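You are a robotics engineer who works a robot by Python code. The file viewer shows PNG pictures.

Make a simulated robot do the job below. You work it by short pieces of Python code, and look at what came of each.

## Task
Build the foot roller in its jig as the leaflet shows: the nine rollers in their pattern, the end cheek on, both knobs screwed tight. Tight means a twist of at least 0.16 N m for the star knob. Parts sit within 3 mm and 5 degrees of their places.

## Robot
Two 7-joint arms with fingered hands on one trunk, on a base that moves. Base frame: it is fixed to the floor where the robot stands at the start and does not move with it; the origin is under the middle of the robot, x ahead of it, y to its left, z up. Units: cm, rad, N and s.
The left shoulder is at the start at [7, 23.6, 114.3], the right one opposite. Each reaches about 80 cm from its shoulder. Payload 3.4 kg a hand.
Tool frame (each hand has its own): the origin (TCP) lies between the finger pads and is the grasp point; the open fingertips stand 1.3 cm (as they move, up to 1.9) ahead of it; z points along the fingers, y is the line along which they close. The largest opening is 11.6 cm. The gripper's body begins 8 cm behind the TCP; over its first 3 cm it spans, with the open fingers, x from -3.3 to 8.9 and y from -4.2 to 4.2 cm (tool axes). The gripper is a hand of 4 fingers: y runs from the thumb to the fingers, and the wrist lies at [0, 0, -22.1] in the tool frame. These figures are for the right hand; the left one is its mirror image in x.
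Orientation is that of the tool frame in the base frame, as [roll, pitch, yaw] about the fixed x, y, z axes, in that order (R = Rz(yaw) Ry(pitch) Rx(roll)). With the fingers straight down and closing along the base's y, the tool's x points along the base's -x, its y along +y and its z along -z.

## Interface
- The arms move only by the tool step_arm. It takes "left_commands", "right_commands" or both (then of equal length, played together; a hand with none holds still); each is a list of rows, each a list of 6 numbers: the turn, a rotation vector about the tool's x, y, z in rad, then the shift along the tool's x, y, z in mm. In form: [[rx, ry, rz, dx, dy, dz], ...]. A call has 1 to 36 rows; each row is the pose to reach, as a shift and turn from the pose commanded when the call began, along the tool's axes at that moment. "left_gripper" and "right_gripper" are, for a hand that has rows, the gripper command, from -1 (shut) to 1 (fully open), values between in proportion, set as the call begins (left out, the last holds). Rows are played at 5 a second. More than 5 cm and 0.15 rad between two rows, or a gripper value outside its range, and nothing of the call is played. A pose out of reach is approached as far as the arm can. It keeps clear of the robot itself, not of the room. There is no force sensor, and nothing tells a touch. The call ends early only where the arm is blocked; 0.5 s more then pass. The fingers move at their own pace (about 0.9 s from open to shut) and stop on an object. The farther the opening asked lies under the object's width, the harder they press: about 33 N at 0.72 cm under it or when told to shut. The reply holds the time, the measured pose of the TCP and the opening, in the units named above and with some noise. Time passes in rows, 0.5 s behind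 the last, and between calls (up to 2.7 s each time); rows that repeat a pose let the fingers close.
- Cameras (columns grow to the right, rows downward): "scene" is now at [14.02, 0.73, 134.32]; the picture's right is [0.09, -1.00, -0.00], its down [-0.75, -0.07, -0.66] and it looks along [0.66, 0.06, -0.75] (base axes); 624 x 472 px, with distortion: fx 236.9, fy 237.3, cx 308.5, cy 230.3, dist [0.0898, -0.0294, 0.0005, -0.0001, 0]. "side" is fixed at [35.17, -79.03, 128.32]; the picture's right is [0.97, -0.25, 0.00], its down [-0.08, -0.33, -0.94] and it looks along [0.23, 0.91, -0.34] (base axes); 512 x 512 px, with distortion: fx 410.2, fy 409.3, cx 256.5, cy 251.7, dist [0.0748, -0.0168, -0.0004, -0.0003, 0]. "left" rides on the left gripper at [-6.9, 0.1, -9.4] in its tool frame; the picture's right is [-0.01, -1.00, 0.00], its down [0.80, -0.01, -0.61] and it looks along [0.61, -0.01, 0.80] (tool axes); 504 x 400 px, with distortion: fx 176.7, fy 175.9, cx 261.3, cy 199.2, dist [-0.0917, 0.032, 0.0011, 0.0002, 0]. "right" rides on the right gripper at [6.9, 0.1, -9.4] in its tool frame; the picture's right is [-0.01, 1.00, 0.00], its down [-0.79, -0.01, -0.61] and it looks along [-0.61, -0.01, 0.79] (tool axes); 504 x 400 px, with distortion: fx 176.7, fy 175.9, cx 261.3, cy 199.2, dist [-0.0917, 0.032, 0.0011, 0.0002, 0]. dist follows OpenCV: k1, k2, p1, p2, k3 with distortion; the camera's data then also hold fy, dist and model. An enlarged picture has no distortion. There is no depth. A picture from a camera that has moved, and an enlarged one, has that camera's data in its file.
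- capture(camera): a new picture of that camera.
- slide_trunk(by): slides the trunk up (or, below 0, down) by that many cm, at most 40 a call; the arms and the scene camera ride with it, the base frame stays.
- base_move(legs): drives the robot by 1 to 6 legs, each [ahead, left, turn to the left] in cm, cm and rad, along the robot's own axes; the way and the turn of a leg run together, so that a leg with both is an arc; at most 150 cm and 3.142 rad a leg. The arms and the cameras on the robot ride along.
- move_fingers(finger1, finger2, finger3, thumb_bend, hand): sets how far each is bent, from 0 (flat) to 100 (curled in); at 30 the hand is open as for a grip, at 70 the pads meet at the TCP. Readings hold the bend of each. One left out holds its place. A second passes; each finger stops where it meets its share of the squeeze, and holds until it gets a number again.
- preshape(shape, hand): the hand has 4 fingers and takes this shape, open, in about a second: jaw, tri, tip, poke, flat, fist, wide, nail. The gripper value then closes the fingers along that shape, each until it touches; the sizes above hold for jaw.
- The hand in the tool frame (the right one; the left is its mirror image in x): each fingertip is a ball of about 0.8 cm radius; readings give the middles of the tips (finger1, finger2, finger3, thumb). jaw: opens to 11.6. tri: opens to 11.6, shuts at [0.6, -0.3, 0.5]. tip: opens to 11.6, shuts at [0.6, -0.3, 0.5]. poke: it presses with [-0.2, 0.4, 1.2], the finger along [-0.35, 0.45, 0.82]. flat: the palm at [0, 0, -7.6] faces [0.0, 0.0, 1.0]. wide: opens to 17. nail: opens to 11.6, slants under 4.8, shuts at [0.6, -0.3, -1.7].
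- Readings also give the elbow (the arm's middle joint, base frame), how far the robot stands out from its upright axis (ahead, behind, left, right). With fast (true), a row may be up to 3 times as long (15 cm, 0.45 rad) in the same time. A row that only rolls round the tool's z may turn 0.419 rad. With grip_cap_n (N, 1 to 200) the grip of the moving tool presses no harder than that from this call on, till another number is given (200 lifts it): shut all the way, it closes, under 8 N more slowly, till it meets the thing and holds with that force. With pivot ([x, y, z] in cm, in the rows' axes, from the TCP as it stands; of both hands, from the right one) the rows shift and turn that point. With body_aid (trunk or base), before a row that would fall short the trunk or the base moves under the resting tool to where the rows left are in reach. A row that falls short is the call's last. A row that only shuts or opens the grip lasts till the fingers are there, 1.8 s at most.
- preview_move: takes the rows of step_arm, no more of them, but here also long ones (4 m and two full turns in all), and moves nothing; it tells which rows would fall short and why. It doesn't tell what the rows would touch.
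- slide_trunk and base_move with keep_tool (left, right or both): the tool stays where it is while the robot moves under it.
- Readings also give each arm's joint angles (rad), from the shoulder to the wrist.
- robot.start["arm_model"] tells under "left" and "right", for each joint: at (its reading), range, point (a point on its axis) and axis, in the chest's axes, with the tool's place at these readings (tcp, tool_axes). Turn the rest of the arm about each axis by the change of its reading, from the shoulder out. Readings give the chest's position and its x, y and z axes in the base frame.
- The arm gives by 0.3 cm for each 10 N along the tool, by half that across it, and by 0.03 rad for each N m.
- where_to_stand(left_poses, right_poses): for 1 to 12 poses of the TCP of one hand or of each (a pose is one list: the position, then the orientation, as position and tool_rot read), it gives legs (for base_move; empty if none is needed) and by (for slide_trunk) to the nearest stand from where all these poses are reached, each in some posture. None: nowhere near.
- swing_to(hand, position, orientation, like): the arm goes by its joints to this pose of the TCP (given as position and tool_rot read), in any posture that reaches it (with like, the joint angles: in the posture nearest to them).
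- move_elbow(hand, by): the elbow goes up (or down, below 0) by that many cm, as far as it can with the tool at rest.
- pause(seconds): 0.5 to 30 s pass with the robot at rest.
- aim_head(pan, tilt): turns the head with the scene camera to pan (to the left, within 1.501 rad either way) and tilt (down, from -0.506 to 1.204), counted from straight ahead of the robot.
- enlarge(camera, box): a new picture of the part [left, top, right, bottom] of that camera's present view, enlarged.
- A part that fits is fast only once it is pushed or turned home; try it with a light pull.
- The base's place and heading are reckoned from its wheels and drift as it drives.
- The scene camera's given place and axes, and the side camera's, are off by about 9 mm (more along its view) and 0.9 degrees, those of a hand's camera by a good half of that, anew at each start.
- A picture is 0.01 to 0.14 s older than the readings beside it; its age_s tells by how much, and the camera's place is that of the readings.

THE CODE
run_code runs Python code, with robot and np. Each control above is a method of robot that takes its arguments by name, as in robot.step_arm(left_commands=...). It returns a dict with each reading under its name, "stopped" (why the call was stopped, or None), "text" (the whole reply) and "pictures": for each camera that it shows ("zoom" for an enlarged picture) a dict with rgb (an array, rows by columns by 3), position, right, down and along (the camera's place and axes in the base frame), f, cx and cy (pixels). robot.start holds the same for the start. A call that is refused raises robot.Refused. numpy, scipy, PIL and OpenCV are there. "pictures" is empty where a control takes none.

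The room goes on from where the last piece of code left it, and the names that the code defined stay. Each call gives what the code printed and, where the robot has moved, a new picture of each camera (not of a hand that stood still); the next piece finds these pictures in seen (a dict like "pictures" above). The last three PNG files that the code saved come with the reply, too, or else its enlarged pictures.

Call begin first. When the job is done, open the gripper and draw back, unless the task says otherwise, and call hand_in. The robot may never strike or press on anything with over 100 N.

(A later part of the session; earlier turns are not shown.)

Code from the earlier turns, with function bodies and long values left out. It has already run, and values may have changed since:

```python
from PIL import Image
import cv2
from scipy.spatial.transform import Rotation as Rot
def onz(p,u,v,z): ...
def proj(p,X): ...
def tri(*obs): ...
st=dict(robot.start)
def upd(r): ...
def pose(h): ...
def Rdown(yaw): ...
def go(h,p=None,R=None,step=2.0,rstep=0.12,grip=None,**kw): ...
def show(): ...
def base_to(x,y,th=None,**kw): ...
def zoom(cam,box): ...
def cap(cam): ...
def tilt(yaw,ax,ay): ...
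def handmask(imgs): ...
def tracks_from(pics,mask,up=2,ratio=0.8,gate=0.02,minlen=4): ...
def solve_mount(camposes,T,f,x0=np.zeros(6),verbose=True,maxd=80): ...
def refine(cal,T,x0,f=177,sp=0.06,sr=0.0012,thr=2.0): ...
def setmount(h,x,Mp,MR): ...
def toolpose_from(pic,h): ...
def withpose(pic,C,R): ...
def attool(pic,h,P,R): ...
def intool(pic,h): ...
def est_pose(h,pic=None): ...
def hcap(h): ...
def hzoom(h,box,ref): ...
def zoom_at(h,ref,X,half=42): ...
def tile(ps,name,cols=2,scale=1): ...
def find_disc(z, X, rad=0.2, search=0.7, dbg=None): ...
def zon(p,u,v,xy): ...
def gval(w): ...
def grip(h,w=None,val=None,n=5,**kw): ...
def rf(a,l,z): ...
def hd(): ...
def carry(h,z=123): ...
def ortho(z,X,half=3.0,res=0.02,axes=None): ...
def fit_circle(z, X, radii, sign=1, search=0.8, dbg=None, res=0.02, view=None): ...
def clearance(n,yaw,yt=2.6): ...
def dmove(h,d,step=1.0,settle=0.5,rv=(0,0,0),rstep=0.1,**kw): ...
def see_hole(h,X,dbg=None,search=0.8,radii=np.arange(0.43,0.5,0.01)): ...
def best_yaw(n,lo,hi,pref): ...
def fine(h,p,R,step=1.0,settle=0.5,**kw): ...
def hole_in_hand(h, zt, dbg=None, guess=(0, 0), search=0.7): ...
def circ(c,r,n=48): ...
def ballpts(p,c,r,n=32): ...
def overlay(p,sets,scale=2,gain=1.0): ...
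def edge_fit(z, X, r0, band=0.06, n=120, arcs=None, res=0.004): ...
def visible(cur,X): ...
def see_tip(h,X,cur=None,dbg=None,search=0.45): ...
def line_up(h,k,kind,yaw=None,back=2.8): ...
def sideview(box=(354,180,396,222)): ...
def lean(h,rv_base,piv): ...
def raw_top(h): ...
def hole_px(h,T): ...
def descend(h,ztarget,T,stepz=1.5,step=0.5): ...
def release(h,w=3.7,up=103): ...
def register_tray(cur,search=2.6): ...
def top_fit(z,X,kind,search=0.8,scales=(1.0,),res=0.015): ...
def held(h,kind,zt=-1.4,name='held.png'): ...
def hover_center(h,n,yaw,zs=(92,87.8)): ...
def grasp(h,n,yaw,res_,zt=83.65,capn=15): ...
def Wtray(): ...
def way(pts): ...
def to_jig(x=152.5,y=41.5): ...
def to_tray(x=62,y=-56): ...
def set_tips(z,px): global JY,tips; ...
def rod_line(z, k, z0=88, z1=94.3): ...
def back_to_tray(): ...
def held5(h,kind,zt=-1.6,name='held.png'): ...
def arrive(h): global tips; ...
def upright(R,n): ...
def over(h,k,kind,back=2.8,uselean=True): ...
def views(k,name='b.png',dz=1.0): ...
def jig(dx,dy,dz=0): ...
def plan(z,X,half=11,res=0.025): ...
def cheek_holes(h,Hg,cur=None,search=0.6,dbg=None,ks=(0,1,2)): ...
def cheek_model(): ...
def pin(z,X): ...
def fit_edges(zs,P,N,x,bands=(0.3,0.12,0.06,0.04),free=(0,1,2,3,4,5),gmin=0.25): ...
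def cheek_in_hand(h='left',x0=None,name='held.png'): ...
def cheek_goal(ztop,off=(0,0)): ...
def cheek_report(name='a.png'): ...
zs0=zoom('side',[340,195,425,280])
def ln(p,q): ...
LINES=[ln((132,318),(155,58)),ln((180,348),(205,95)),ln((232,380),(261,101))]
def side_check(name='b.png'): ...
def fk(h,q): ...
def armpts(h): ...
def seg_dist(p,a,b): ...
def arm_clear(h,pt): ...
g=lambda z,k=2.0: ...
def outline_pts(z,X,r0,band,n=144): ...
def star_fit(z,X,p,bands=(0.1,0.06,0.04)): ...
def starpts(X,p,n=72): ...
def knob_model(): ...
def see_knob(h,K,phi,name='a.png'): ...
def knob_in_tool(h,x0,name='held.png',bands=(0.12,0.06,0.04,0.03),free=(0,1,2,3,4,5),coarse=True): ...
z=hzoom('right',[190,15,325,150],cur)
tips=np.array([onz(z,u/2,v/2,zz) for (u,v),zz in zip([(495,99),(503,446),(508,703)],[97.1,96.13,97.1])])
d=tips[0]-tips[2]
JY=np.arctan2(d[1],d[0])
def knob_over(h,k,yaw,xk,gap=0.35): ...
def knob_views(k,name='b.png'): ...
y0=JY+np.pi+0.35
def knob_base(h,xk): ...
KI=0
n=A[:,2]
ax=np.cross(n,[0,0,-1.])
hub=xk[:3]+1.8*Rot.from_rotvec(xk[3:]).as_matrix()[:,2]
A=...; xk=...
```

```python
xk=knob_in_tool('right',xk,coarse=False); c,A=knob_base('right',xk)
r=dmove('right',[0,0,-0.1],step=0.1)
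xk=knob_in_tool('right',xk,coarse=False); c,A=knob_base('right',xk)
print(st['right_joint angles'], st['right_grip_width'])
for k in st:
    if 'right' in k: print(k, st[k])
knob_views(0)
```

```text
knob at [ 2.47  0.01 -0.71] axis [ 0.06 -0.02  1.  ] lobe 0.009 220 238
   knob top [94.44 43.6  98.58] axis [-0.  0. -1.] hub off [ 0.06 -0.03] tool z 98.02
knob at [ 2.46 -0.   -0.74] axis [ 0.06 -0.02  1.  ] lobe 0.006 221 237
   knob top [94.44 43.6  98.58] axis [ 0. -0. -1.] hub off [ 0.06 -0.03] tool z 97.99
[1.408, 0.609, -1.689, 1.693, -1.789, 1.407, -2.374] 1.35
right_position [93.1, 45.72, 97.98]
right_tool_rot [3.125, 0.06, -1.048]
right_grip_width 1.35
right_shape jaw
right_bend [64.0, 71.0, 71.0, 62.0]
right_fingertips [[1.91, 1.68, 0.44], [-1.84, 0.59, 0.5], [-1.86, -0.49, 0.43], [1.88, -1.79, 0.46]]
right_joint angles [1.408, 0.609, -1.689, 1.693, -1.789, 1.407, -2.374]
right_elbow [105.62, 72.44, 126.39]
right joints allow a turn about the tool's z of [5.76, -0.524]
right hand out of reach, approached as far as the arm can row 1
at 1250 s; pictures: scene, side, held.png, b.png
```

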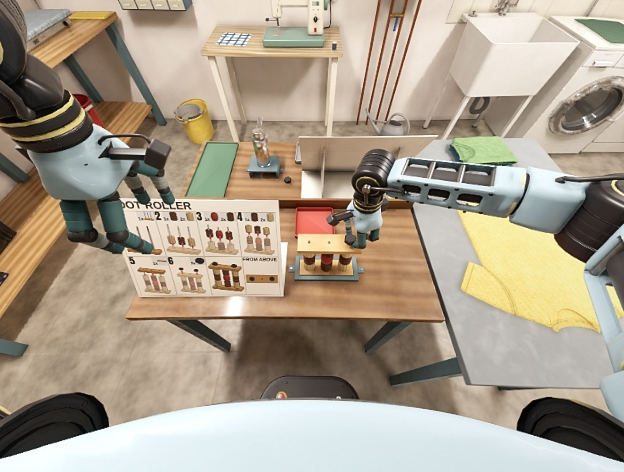

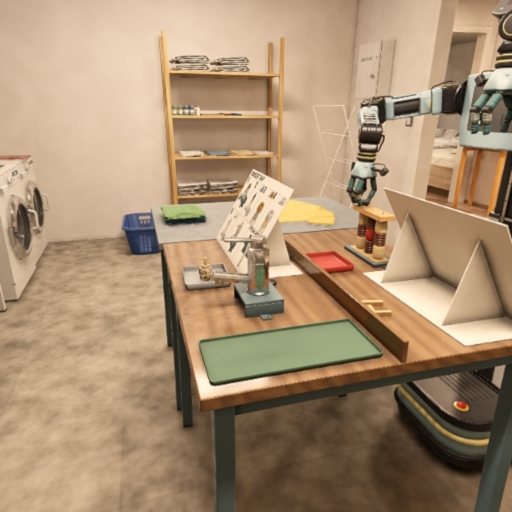

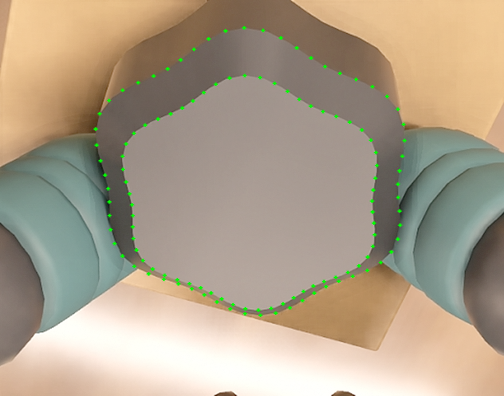

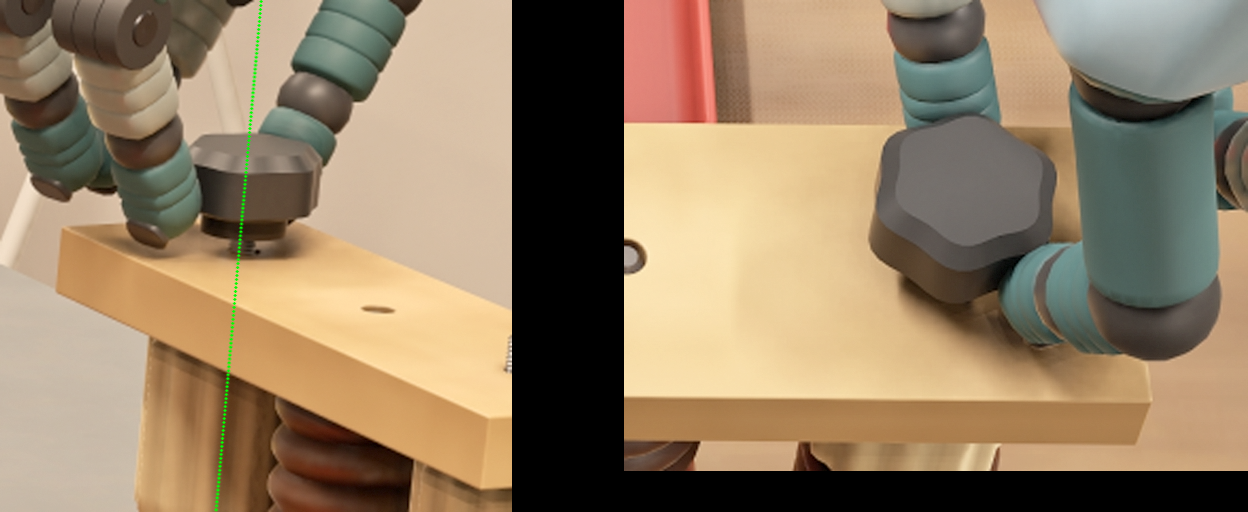

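```python
def screw(h,ang,dz,piv,rstep=0.14,hold=0,axis=(0,0,-1),**kw):
    P,R=pose(h); n=int(np.ceil(abs(ang)/rstep)); a=R.T@np.array(axis,float); t=R.T@np.array([0,0,dz*10.])
    rows=[]
    for i in range(1,n+1):
        rv=Rot.from_rotvec(a*ang*i/n).as_rotvec()
        rows.append(list(map(float,np.r_[rv,t*i/n])))
    rows+= [rows[-1]]*hold
    return upd(robot.step_arm(**{h+'_commands':rows},pivot=list(map(float,piv)),**kw))
def kstat(h='right',coarse=False):
    global xk
    xk=knob_in_tool(h,xk,coarse=coarse); c,A=knob_base(h,xk); print('   knob yaw %.3f'%np.arctan2(A[1,0],A[0,0]),'rot',st[h+'_tool_rot'],'j7',st[h+'_joint angles'][6],'tips',st[h+'_fingertips'][0],st[h+'_fingertips'][3]); return c,A
piv=xk[:3]+0.9*Rot.from_rotvec(xk[3:]).as_matrix()[:,2]
r=screw('right',1.4,-0.02,piv); upd(robot.pause(seconds=0.5))
kstat(); knob_views(0)
```

```text
knob at [ 2.56  0.04 -0.83] axis [ 0.06 -0.02  1.  ] lobe -0.001 206 225
   knob top [94.25 43.58 98.68] axis [ 0.01  0.   -1.  ] hub off [-0.11 -0.04] tool z 98.01
   knob yaw -2.446 rot [3.124, 0.063, -2.448] j7 -0.944 tips [1.91, 1.68, 0.44] [1.91, -1.67, 0.25]
at 1253 s; pictures: scene, right, side, held.png, b.png
```

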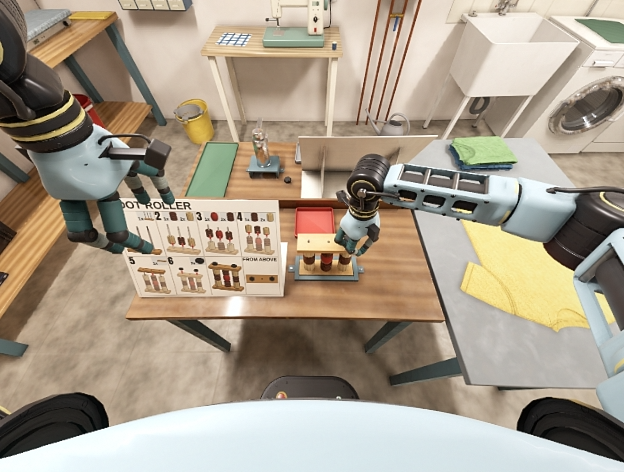

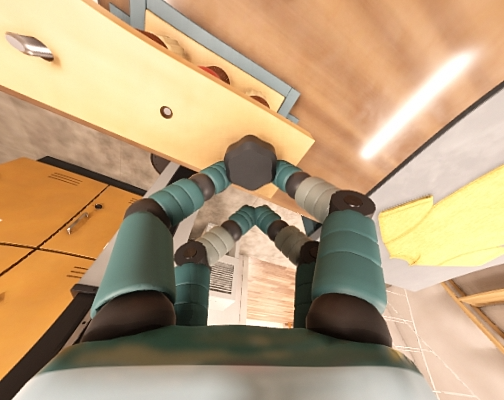

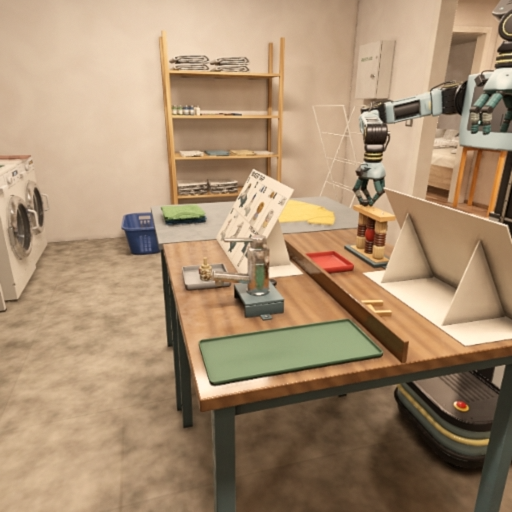

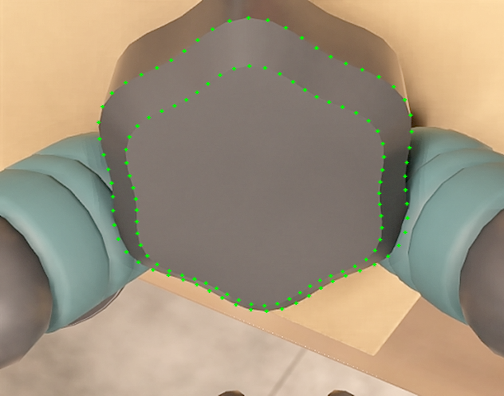

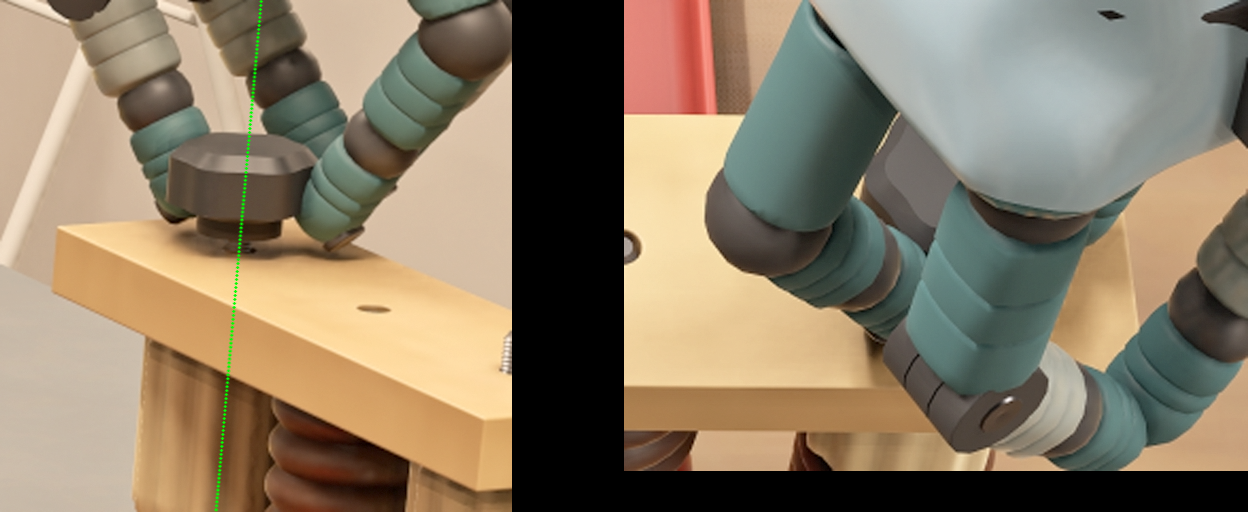

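```python
def sidez(k=0):
    cx,cy=[(365,210),(373,214),(382,215)][k]
    s1=zoom('side',[cx-11,cy-15,cx+13,cy+9]); return g(s1,1.3).astype(np.uint8)
a0=sidez()
r=dmove('right',[0,0,0.2],step=0.1)
kstat(); a1=sidez(); tile([a0,a1],'b.png')
```

```text
knob at [ 2.59  0.02 -0.8 ] axis [ 0.04 -0.01  1.  ] lobe -0.002 208 224
   knob top [94.28 43.39 98.71] axis [ 0.01  0.01 -1.  ] hub off [-0.08 -0.22] tool z 98.06
   knob yaw -2.444 rot [3.128, 0.055, -2.446] j7 -0.944 tips [1.93, 1.62, 0.45] [1.91, -1.67, 0.25]
at 1254 s; pictures: scene, side, held.png, b.png
```

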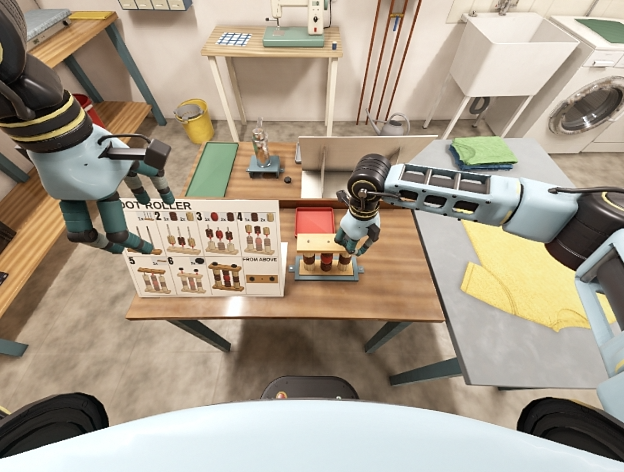

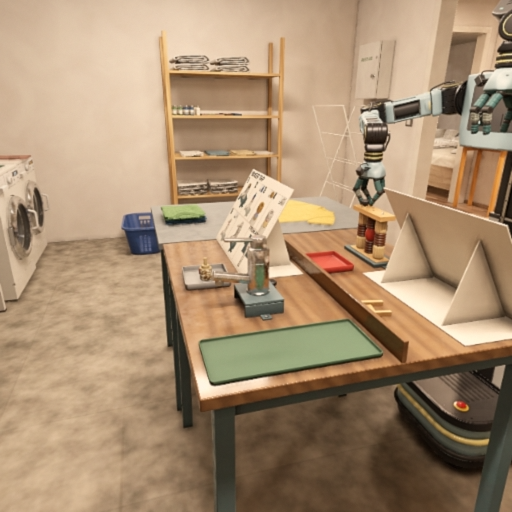

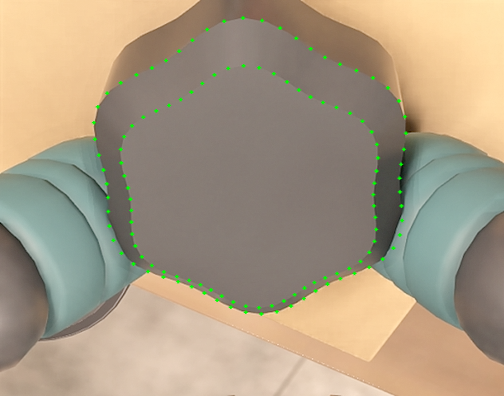

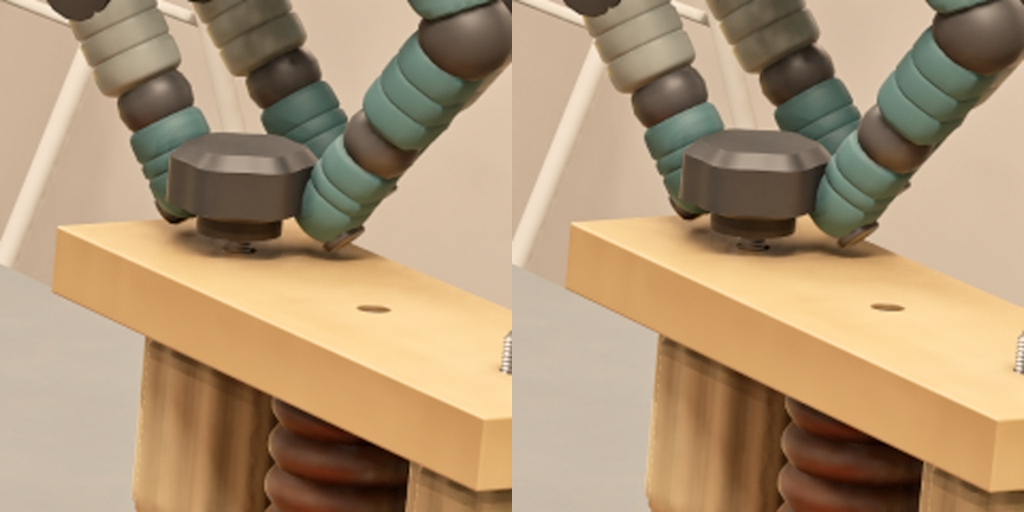

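```python
r=dmove('right',[0,0,-0.12],step=0.1)
r=grip('right',w=4.2,n=5); upd(robot.pause(seconds=0.5))
kstat(coarse=True); a2=sidez(); tile([a0,a2],'b.png'); print(st['right_grip_width'])
```

```text
knob at [ 2.39  0.1  -0.67] axis [ 0.06 -0.01  1.  ] lobe -0.002 227 235
   knob top [94.52 43.6  98.6 ] axis [-0.  0. -1.] hub off [ 0.14 -0.03] tool z 98.07
   knob yaw -2.445 rot [3.126, 0.055, -2.448] j7 -0.942 tips [1.92, 2.89, 0.52] [1.87, -2.84, 0.37]
4.18
at 1258 s; pictures: scene, right, side, held.png, b.png
```

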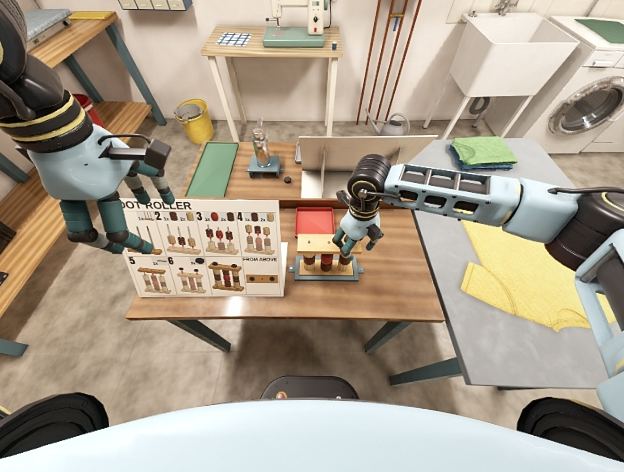

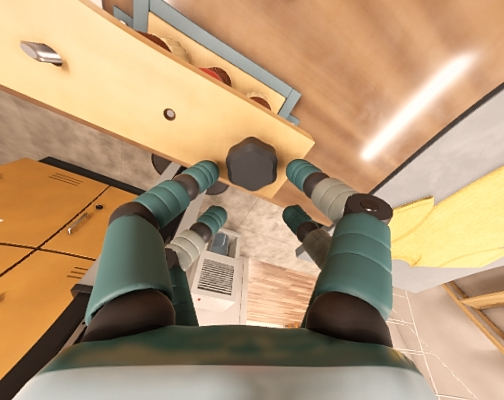

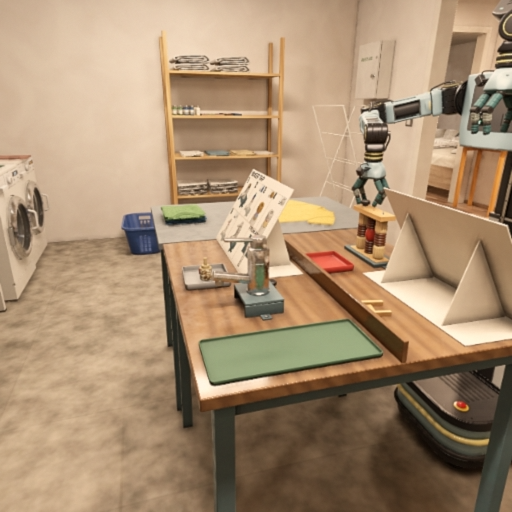

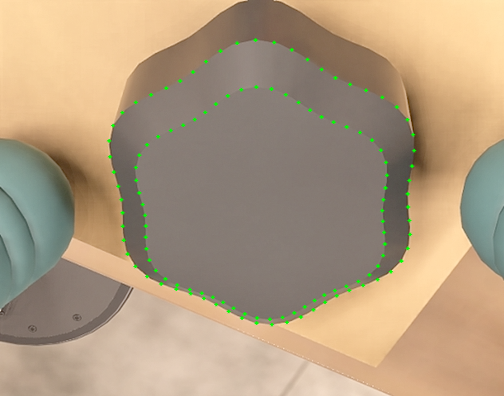

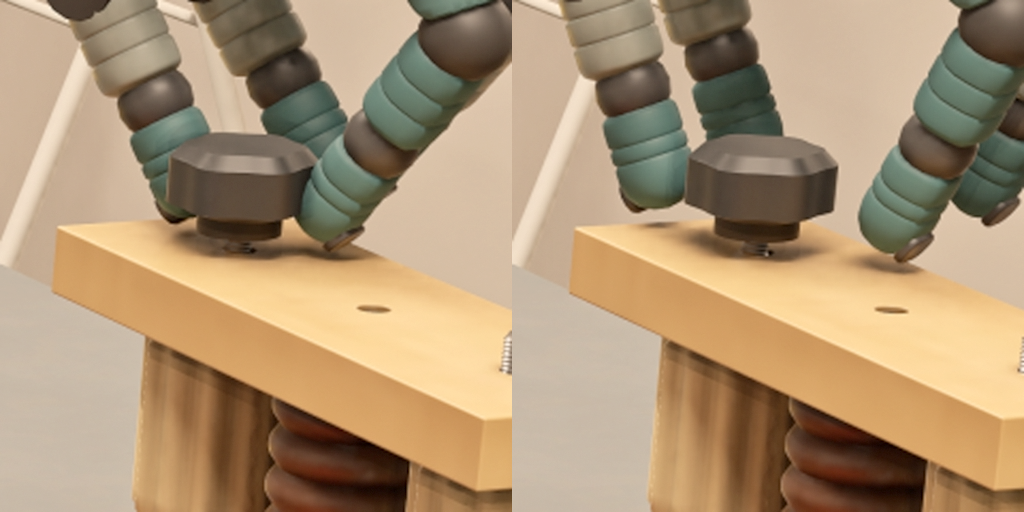

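```python
GK=np.array([1.88,0,-0.25])
def wrap(a): return (a+np.pi)%(2*np.pi)-np.pi
def kmeas(h='right',coarse=False,quiet=False):
    global xk
    xk=knob_in_tool(h,xk,coarse=coarse); P,R=est_pose(h); A=R@Rot.from_rotvec(xk[3:]).as_matrix(); c=P+R@xk[:3]
    ph=np.arctan2(A[1,0],A[0,0]); print('   top',c,'yaw %.3f'%ph,'axis',A[:,2].round(3),'toolz %.2f'%P[2],'j7 %.2f'%st[h+'_joint angles'][6]); return c,ph
def predict_xk(h,c,ph):
    global xk
    P,R=est_pose(h); A=Rdown(ph); M=R.T@A
    # reduce the spin to the nearest lobe
    a=np.arctan2(M[1,0],M[0,0]); k=np.round(a/(np.pi/3)); M=M@Rot.from_rotvec([0,0,-k*np.pi/3]).as_matrix()
    xk=np.r_[R.T@(c-P),Rot.from_matrix(M).as_rotvec()]
def centre(h,c,ph,G=None):
    G=GK if G is None else G
    yaw=st[h+'_tool_rot'][2]; yaw=yaw+((ph-yaw+np.pi/6)%(np.pi/3)-np.pi/6); R=Rdown(yaw)
    return fine(h,c-R@G,R,step=0.5)
def rewind(h,ang,c,ph):
    P,R=est_pose(h); piv=R.T@(c-P)
    n=int(np.ceil(abs(ang)/0.147))
    if n>36: raise ValueError
    r=screw(h,-ang,0,piv,rstep=0.147); return r
c,ph=kmeas(); centre('right',c,ph); predict_xk('right',c,ph); c,ph=kmeas()
rewind('right',np.pi/3,c,ph); upd(robot.pause(seconds=0.5)); predict_xk('right',c,ph); c,ph=kmeas()
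centre('right',c,ph); predict_xk('right',c,ph); c,ph=kmeas(); knob_views(0)
```

```text
knob at [ 2.4   0.1  -0.67] axis [ 0.06 -0.01  1.  ] lobe -0.003 222 227
   top [94.52 43.6  98.6 ] yaw -2.444 axis [-0. -0. -1.] toolz 98.07 j7 -0.94
knob at [ 1.84 -0.04 -0.24] axis [-0. -0.  1.] lobe -0.003 224 233
   top [94.48 43.67 98.59] yaw -2.445 axis [ 0.  0. -1.] toolz 98.35 j7 -0.93
knob at [ 1.78  0.01 -0.27] axis [-0. -0.  1.] lobe 0.001 238 240
   top [94.49 43.63 98.59] yaw -1.399 axis [-0. -0. -1.] toolz 98.31 j7 -2.04
knob at [ 1.93 -0.01 -0.22] axis [ 0. -0.  1.] lobe -0.001 237 240
   top [94.41 43.6  98.59] yaw -1.398 axis [ 0. -0. -1.] toolz 98.36 j7 -2.04
at 1263 s; pictures: scene, right, side, held.png, b.png
```

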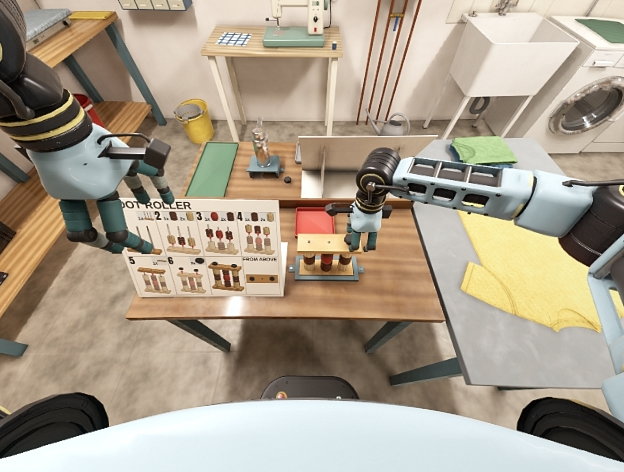

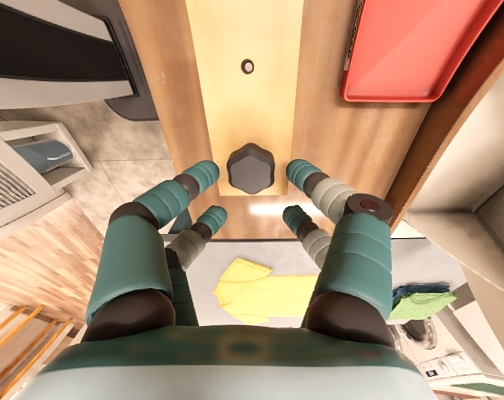

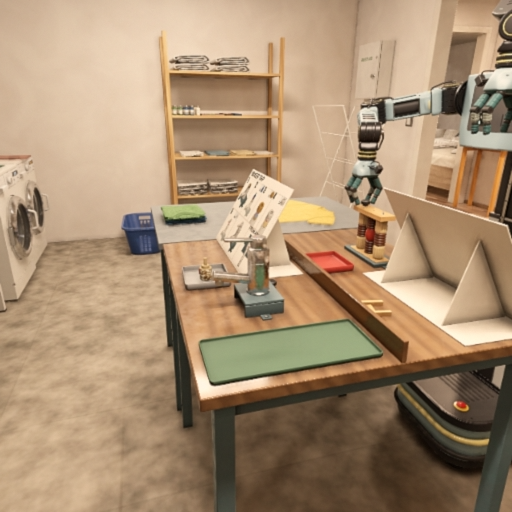

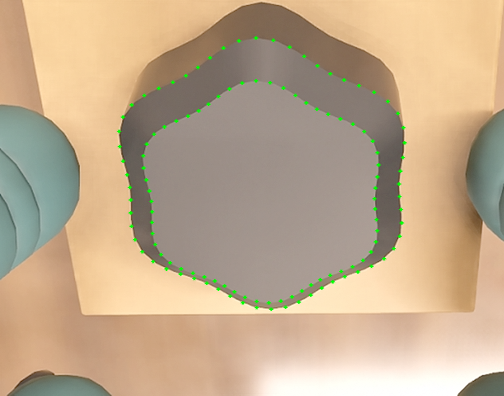

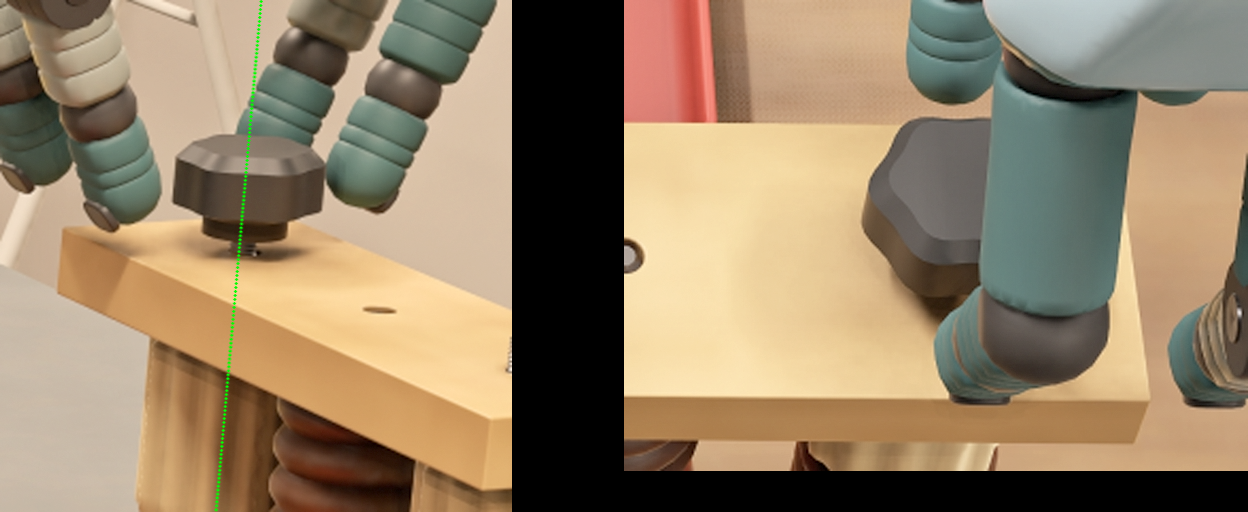

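```python
r=grip('right',val=-1,n=5,grip_cap_n=12); upd(robot.pause(seconds=0.5)); c,ph=kmeas()
for i in range(2):
    piv=xk[:3]
    r=screw('right',2*np.pi/3,-0.03,piv); upd(robot.pause(seconds=0.5)); c,ph=kmeas(); print(st['right_fingertips'])
knob_views(0)
```

```text
knob at [ 1.99 -0.02 -0.27] axis [ 0. -0.  1.] lobe 0.000 223 239
   top [94.41 43.64 98.61] yaw -1.399 axis [ 0. -0. -1.] toolz 98.35 j7 -2.04
knob at [ 2.04 -0.03 -0.31] axis [-0.  0.  1.] lobe -0.055 208 234
   top [94.47 43.55 98.65] yaw 2.848 axis [ 0.  0. -1.] toolz 98.34 j7 0.13
[[1.97, 1.87, 0.36], [-1.9, 0.49, 0.37], [-1.87, -0.51, 0.33], [1.75, -2.2, 0.38]]
knob at [ 2.1  -0.02 -0.25] axis [ 0. -0.  1.] lobe -0.037 220 235
   top [94.35 43.61 98.59] yaw 0.735 axis [ 0. -0. -1.] toolz 98.35 j7 2.08
[[1.97, 1.87, 0.36], [-1.9, 0.49, 0.37], [-1.87, -0.51, 0.33], [1.89, -2.08, 0.36]]
at 1275 s; pictures: scene, right, side, held.png, b.png
```

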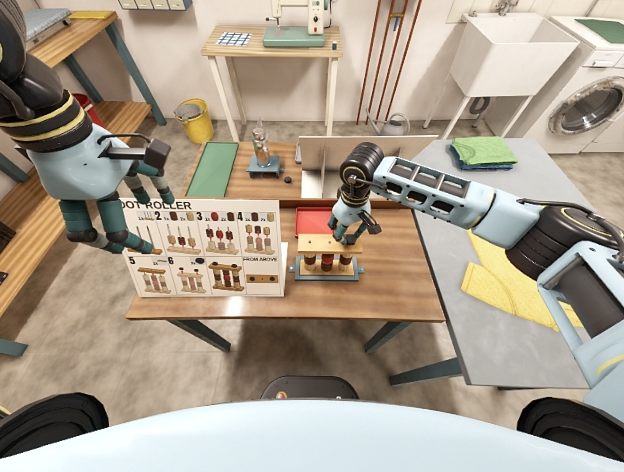

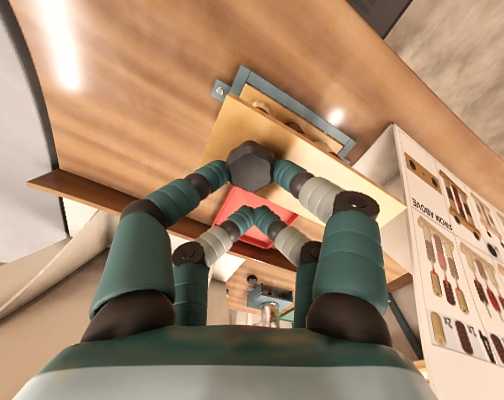

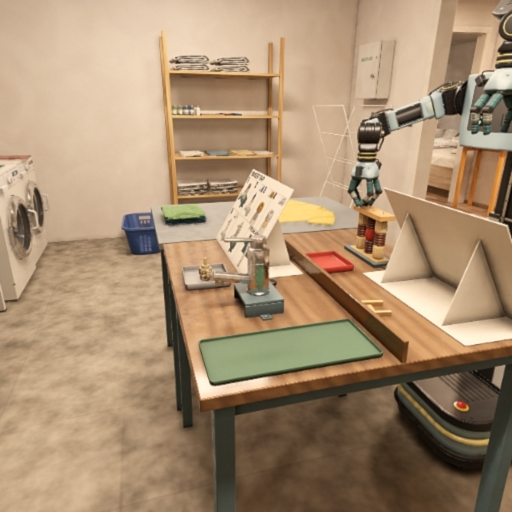

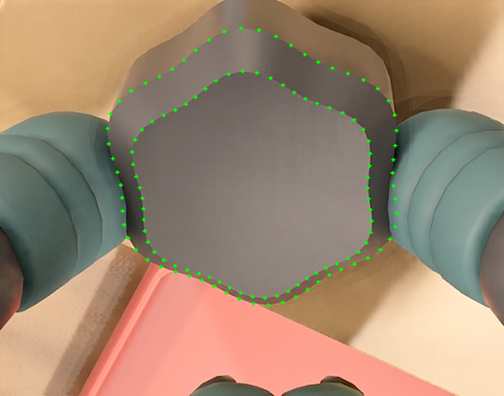

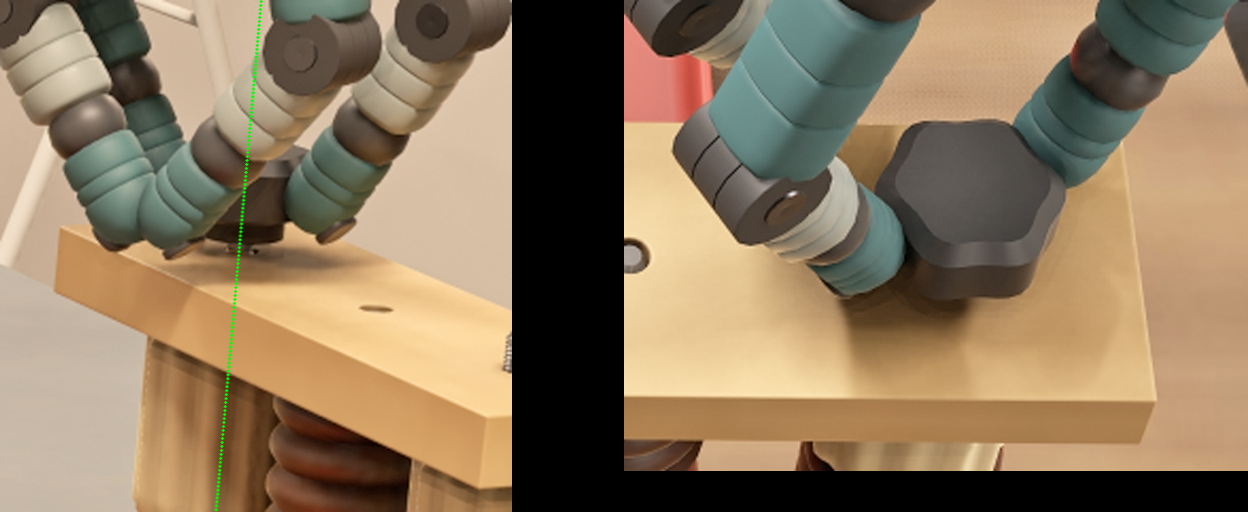

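```python
LOG=[]
def release(h='right'):
    grip(h,w=4.2,n=4); upd(robot.pause(seconds=0.5)); return kmeas(h)
def back(h,ang,c,ph):
    n=int(np.ceil(ang/3.0))
    for i in range(n):
        rewind(h,ang/n,c,ph)
    upd(robot.pause(seconds=0.5)); predict_xk(h,c,ph); c,ph=kmeas(h)
    centre(h,c,ph); predict_xk(h,c,ph); c,ph=kmeas(h)
    if np.linalg.norm(xk[:3]-GK)>0.12:
        centre(h,c,ph); predict_xk(h,c,ph); c,ph=kmeas(h)
    return c,ph
c,ph=release(); LOG.append(c[2]); a3=sidez()
c,ph=back('right',4*np.pi/3,c,ph); a4=sidez(); LOG.append(c[2])
tile([a2,a3,a4],'b.png',cols=3)
```

```text
knob at [ 2.05  0.07 -0.21] axis [ 0. -0.  1.] lobe -0.038 236 238
   top [94.41 43.59 98.55] yaw 0.737 axis [ 0.  0. -1.] toolz 98.34 j7 2.08
knob at [ 2.07 -0.06 -0.09] axis [-0. -0.  1.] lobe -0.042 236 240
   top [94.46 43.74 98.48] yaw -1.355 axis [-0.  0. -1.] toolz 98.39 j7 -2.05
knob at [ 1.88  0.   -0.29] axis [ 0. -0.  1.] lobe -0.002 235 240
   top [94.4  43.78 98.58] yaw -1.355 axis [-0. -0. -1.] toolz 98.29 j7 -2.09
at 1285 s; pictures: scene, right, side, held.png, b.png
```

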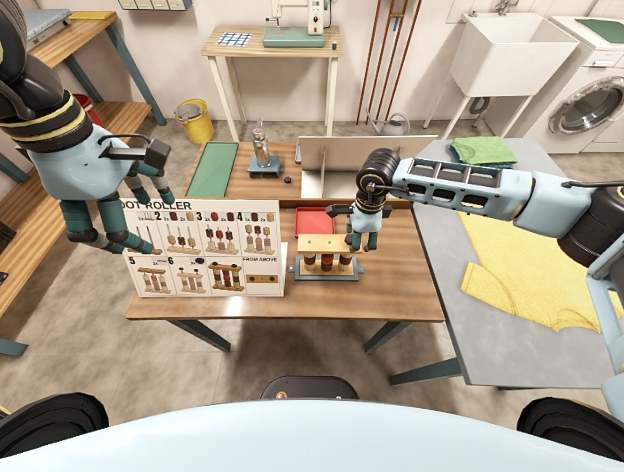

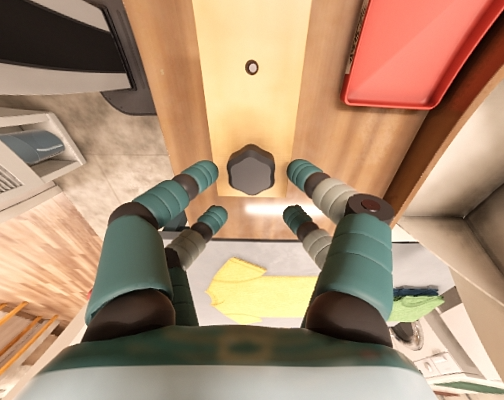

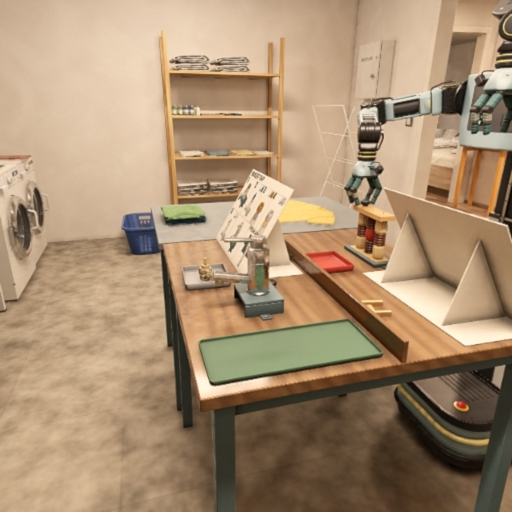

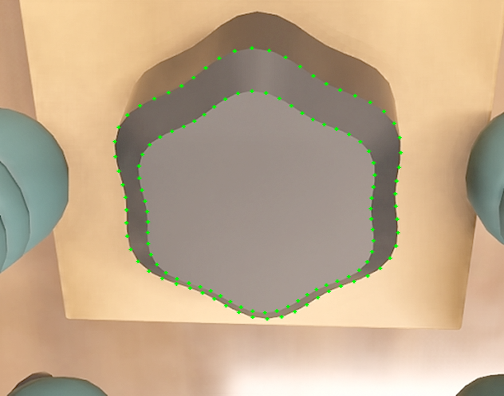

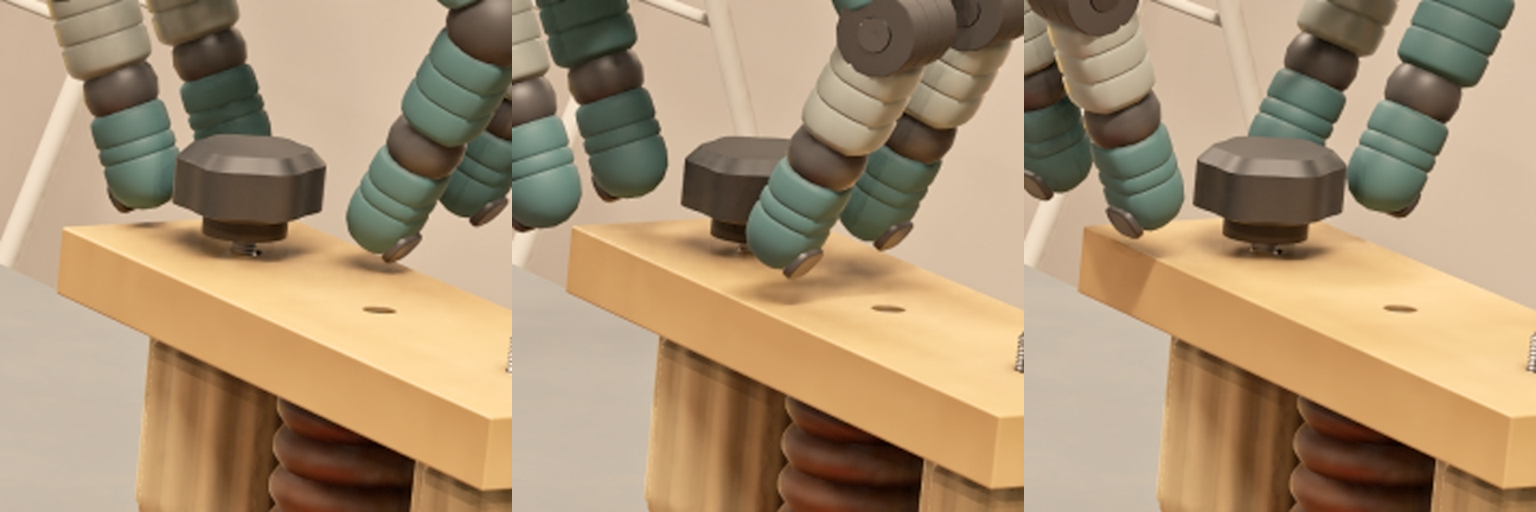

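```python
import io,contextlib
def quiet(f,*a,**k):
    b=io.StringIO()
    with contextlib.redirect_stdout(b): r=f(*a,**k)
    s=b.getvalue()
    if 'STOPPED' in s: print(s)
    return r
def lobe():
    A=Rot.from_rotvec(xk[3:]).as_matrix(); return (np.arctan2(A[1,0],A[0,0])+np.pi/6)%(np.pi/3)-np.pi/6
def stroke(h,ang,parts=2,cap=12,pitch=0.075,lag=0.13):
    global c,ph
    grip(h,val=-1,n=4,grip_cap_n=cap); upd(robot.pause(seconds=0.5)); c,ph=quiet(kmeas,h); out=[xk[:3].round(2)]; done=0; ok=True
    for i in range(parts):
        r=screw(h,ang/parts,-pitch*ang/parts/(2*np.pi)-0.01,xk[:3]); done+=ang/parts
        upd(robot.pause(seconds=0.5)); c,ph=quiet(kmeas,h); out+=[xk[:3].round(2),round(lobe(),3)]
        if r.get('stopped') or abs(lobe())>lag or abs(xk[0]-1.9)>0.45: ok=False; break
    c,ph=quiet(release,h); print(*out,'| free top',c.round(2),'lobe %.3f'%lobe(),'j7',st[h+'_joint angles'][6])
    return done,ok
ims=[]
for k in range(3):
    done,ok=stroke('right',4*np.pi/3)
    c,ph=quiet(back,'right',done,c,ph); print('   back',c.round(2),xk[:3].round(2),st['right_joint angles']); ims.append(sidez())
    if not ok: break
tile(ims,'b.png',cols=3)
```

```text
[ 1.96  0.02 -0.34] [ 1.85  0.09 -0.33] -0.175 | free top [94.57 43.71 98.44] lobe -0.176 j7 0.077
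   back [94.44 43.7  98.5 ] [ 1.91  0.08 -0.27] [1.384, 0.63, -1.656, 1.695, -1.751, 1.395, -2.276]
at 1301 s; pictures: scene, right, side, held.png, b.png
```

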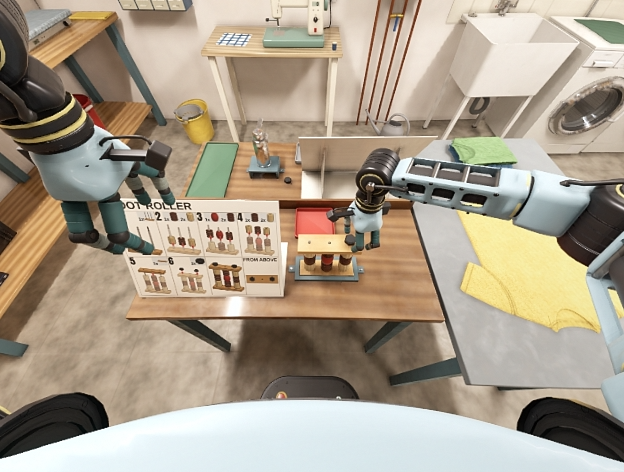

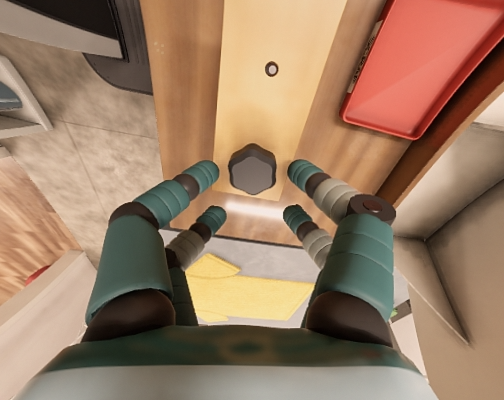

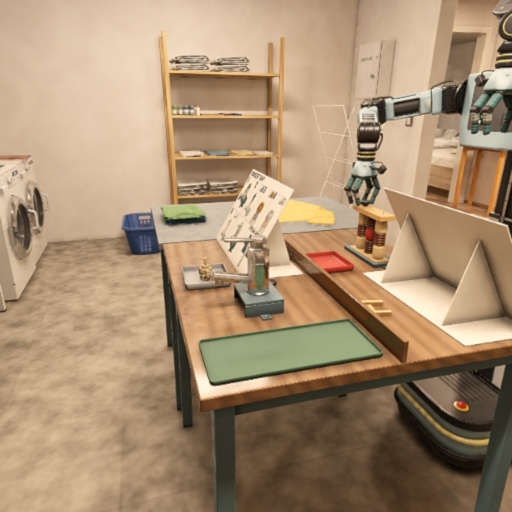

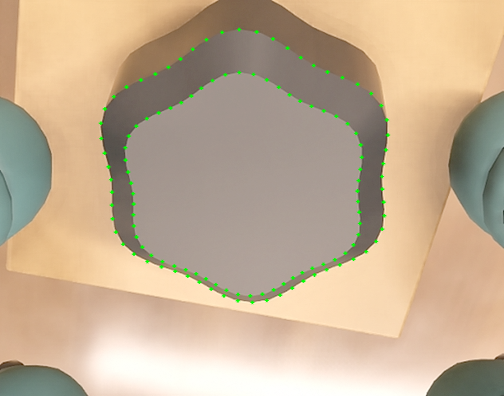

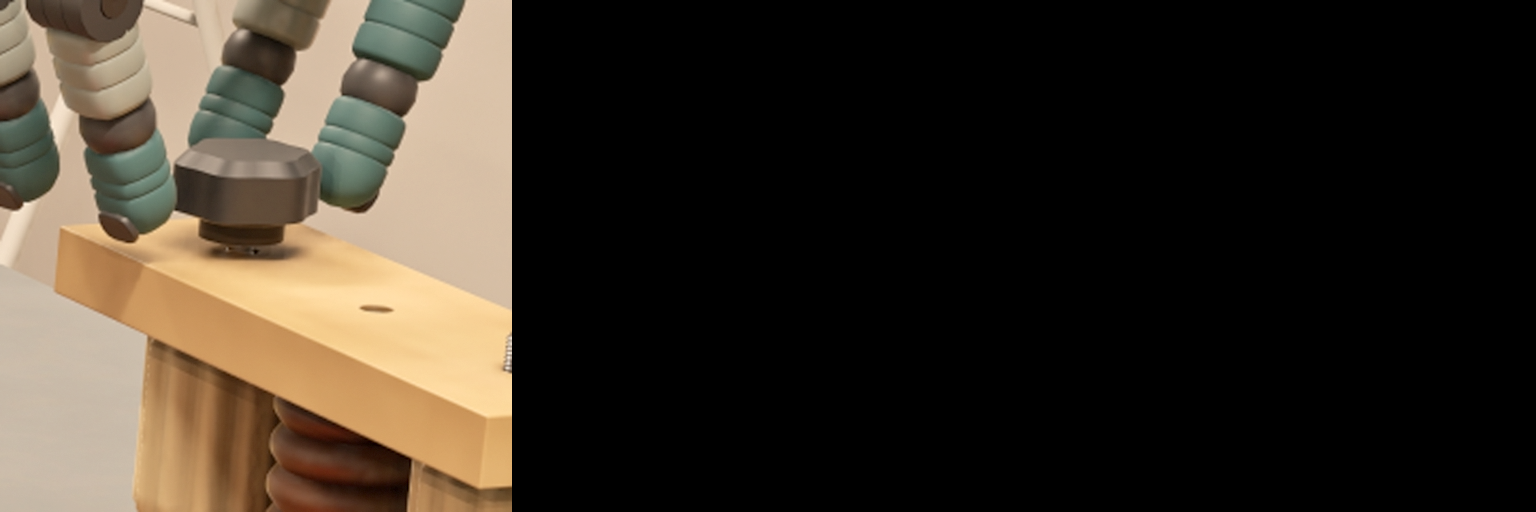

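```python
ims=[sidez()]
for k in range(2):
    done,ok=stroke('right',4*np.pi/3,cap=18,lag=0.25,pitch=0.1)
    c,ph=quiet(back,'right',done,c,ph); print('   back',c.round(2),xk[:3].round(2),st['right_joint angles']); ims.append(sidez())
    if not ok: break
tile(ims,'b.png',cols=3)
```

```text
[ 2.04  0.06 -0.32] [ 2.07  0.09 -0.26] -0.036 [ 2.17  0.14 -0.31] -0.012 | free top [94.42 43.6  98.44] lobe -0.013 j7 1.883
   back [94.36 43.73 98.47] [ 1.9  -0.01 -0.22] [1.389, 0.623, -1.662, 1.684, -1.745, 1.396, -2.286]
[ 1.98  0.02 -0.27] [ 2.05  0.03 -0.2 ] -0.022 [ 2.07  0.09 -0.16] -0.024 | free top [94.39 43.6  98.37] lobe -0.019 j7 1.876
   back [94.38 43.77 98.28] [ 1.89  0.05 -0.29] [1.407, 0.627, -1.676, 1.691, -1.735, 1.386, -2.304]
at 1344 s; pictures: scene, side, held.png, b.png
```

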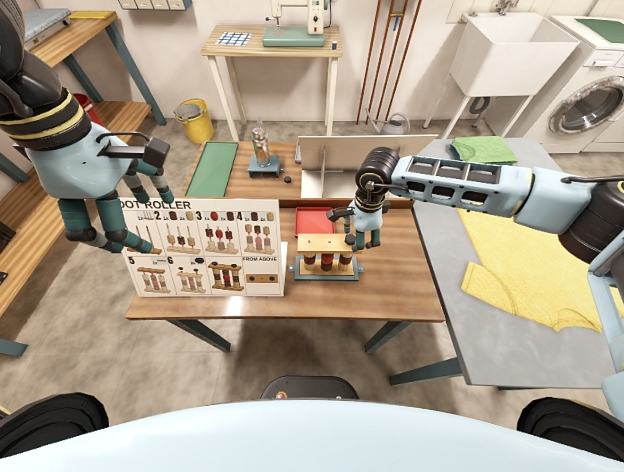

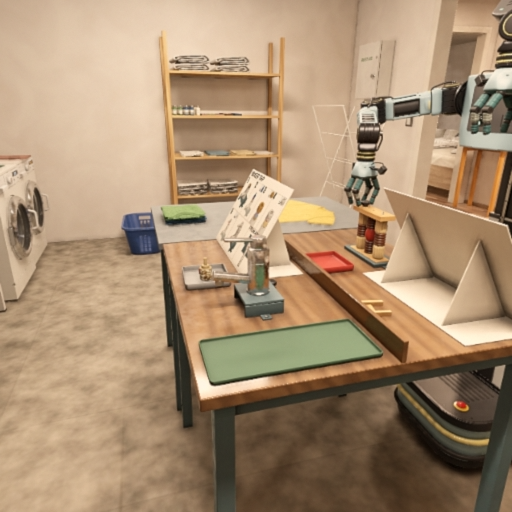

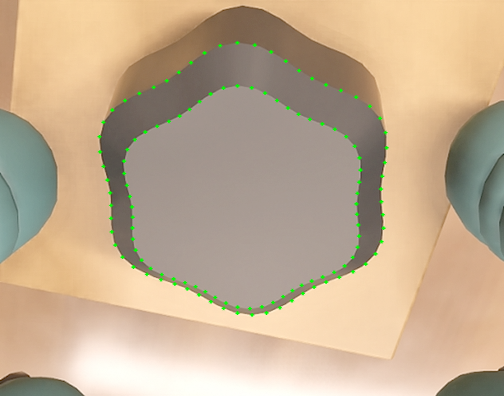

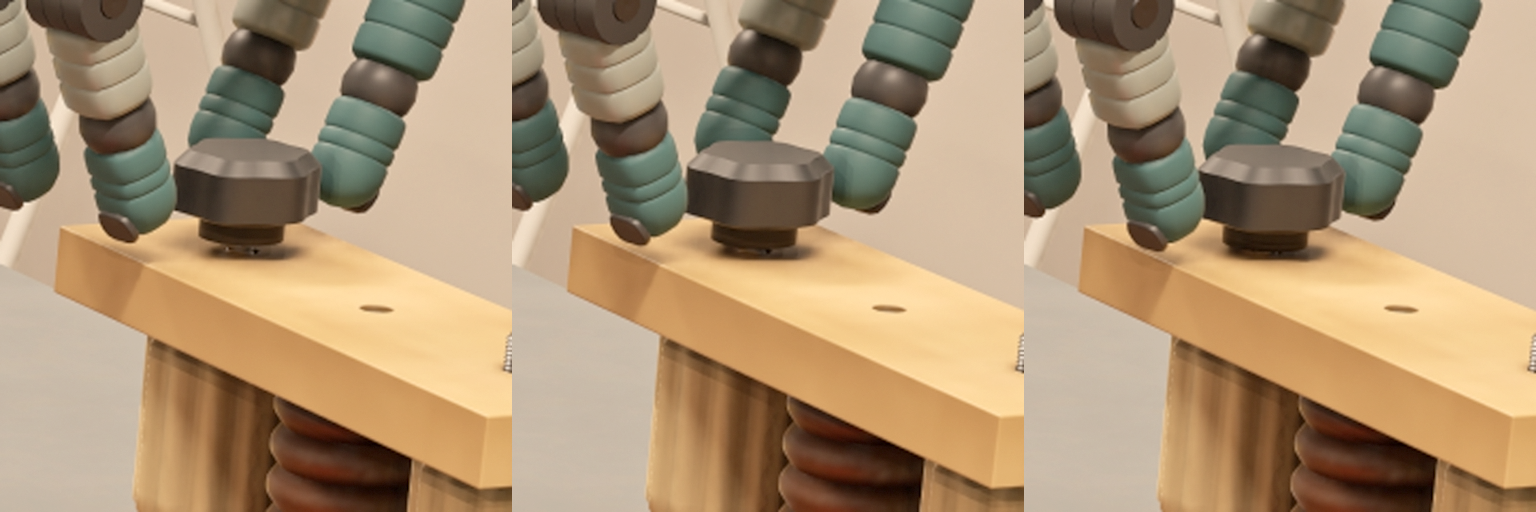

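```python
ims=[sidez()]
for k in range(2):
    done,ok=stroke('right',4*np.pi/3,parts=4,cap=18,lag=0.15,pitch=0.06)
    c,ph=quiet(back,'right',done,c,ph); print('   back',c.round(2),xk[:3].round(2),st['right_joint angles']); ims.append(sidez())
    if not ok: break
tile(ims,'b.png',cols=3)
```

```text
[ 2.02  0.06 -0.35] [ 2.05  0.16 -0.29] -0.021 [ 2.13  0.15 -0.33] -0.026 [ 2.13  0.09 -0.33] -0.038 [ 2.17  0.13 -0.33] -0.03 | free top [94.16 43.47 98.31] lobe -0.041 j7 1.85
   back [94.21 43.39 98.47] [ 1.92 -0.05 -0.25] [1.401, 0.609, -1.672, 1.669, -1.735, 1.386, -2.356]
[ 1.91 -0.05 -0.17] [ 2.06 -0.09 -0.58] -0.022 [ 2.07 -0.01 -0.54] -0.025 [ 2.12  0.   -0.59] -0.021 [ 2.14 -0.21 -0.7 ] -0.103 | free top [94.18 43.53 98.97] lobe -0.083 j7 1.803
   back [94.23 43.51 99.31] [ 1.87 -0.09 -0.23] [1.426, 0.607, -1.676, 1.665, -1.712, 1.393, -2.512]
at 1392 s; pictures: scene, right, side, held.png, b.png
```

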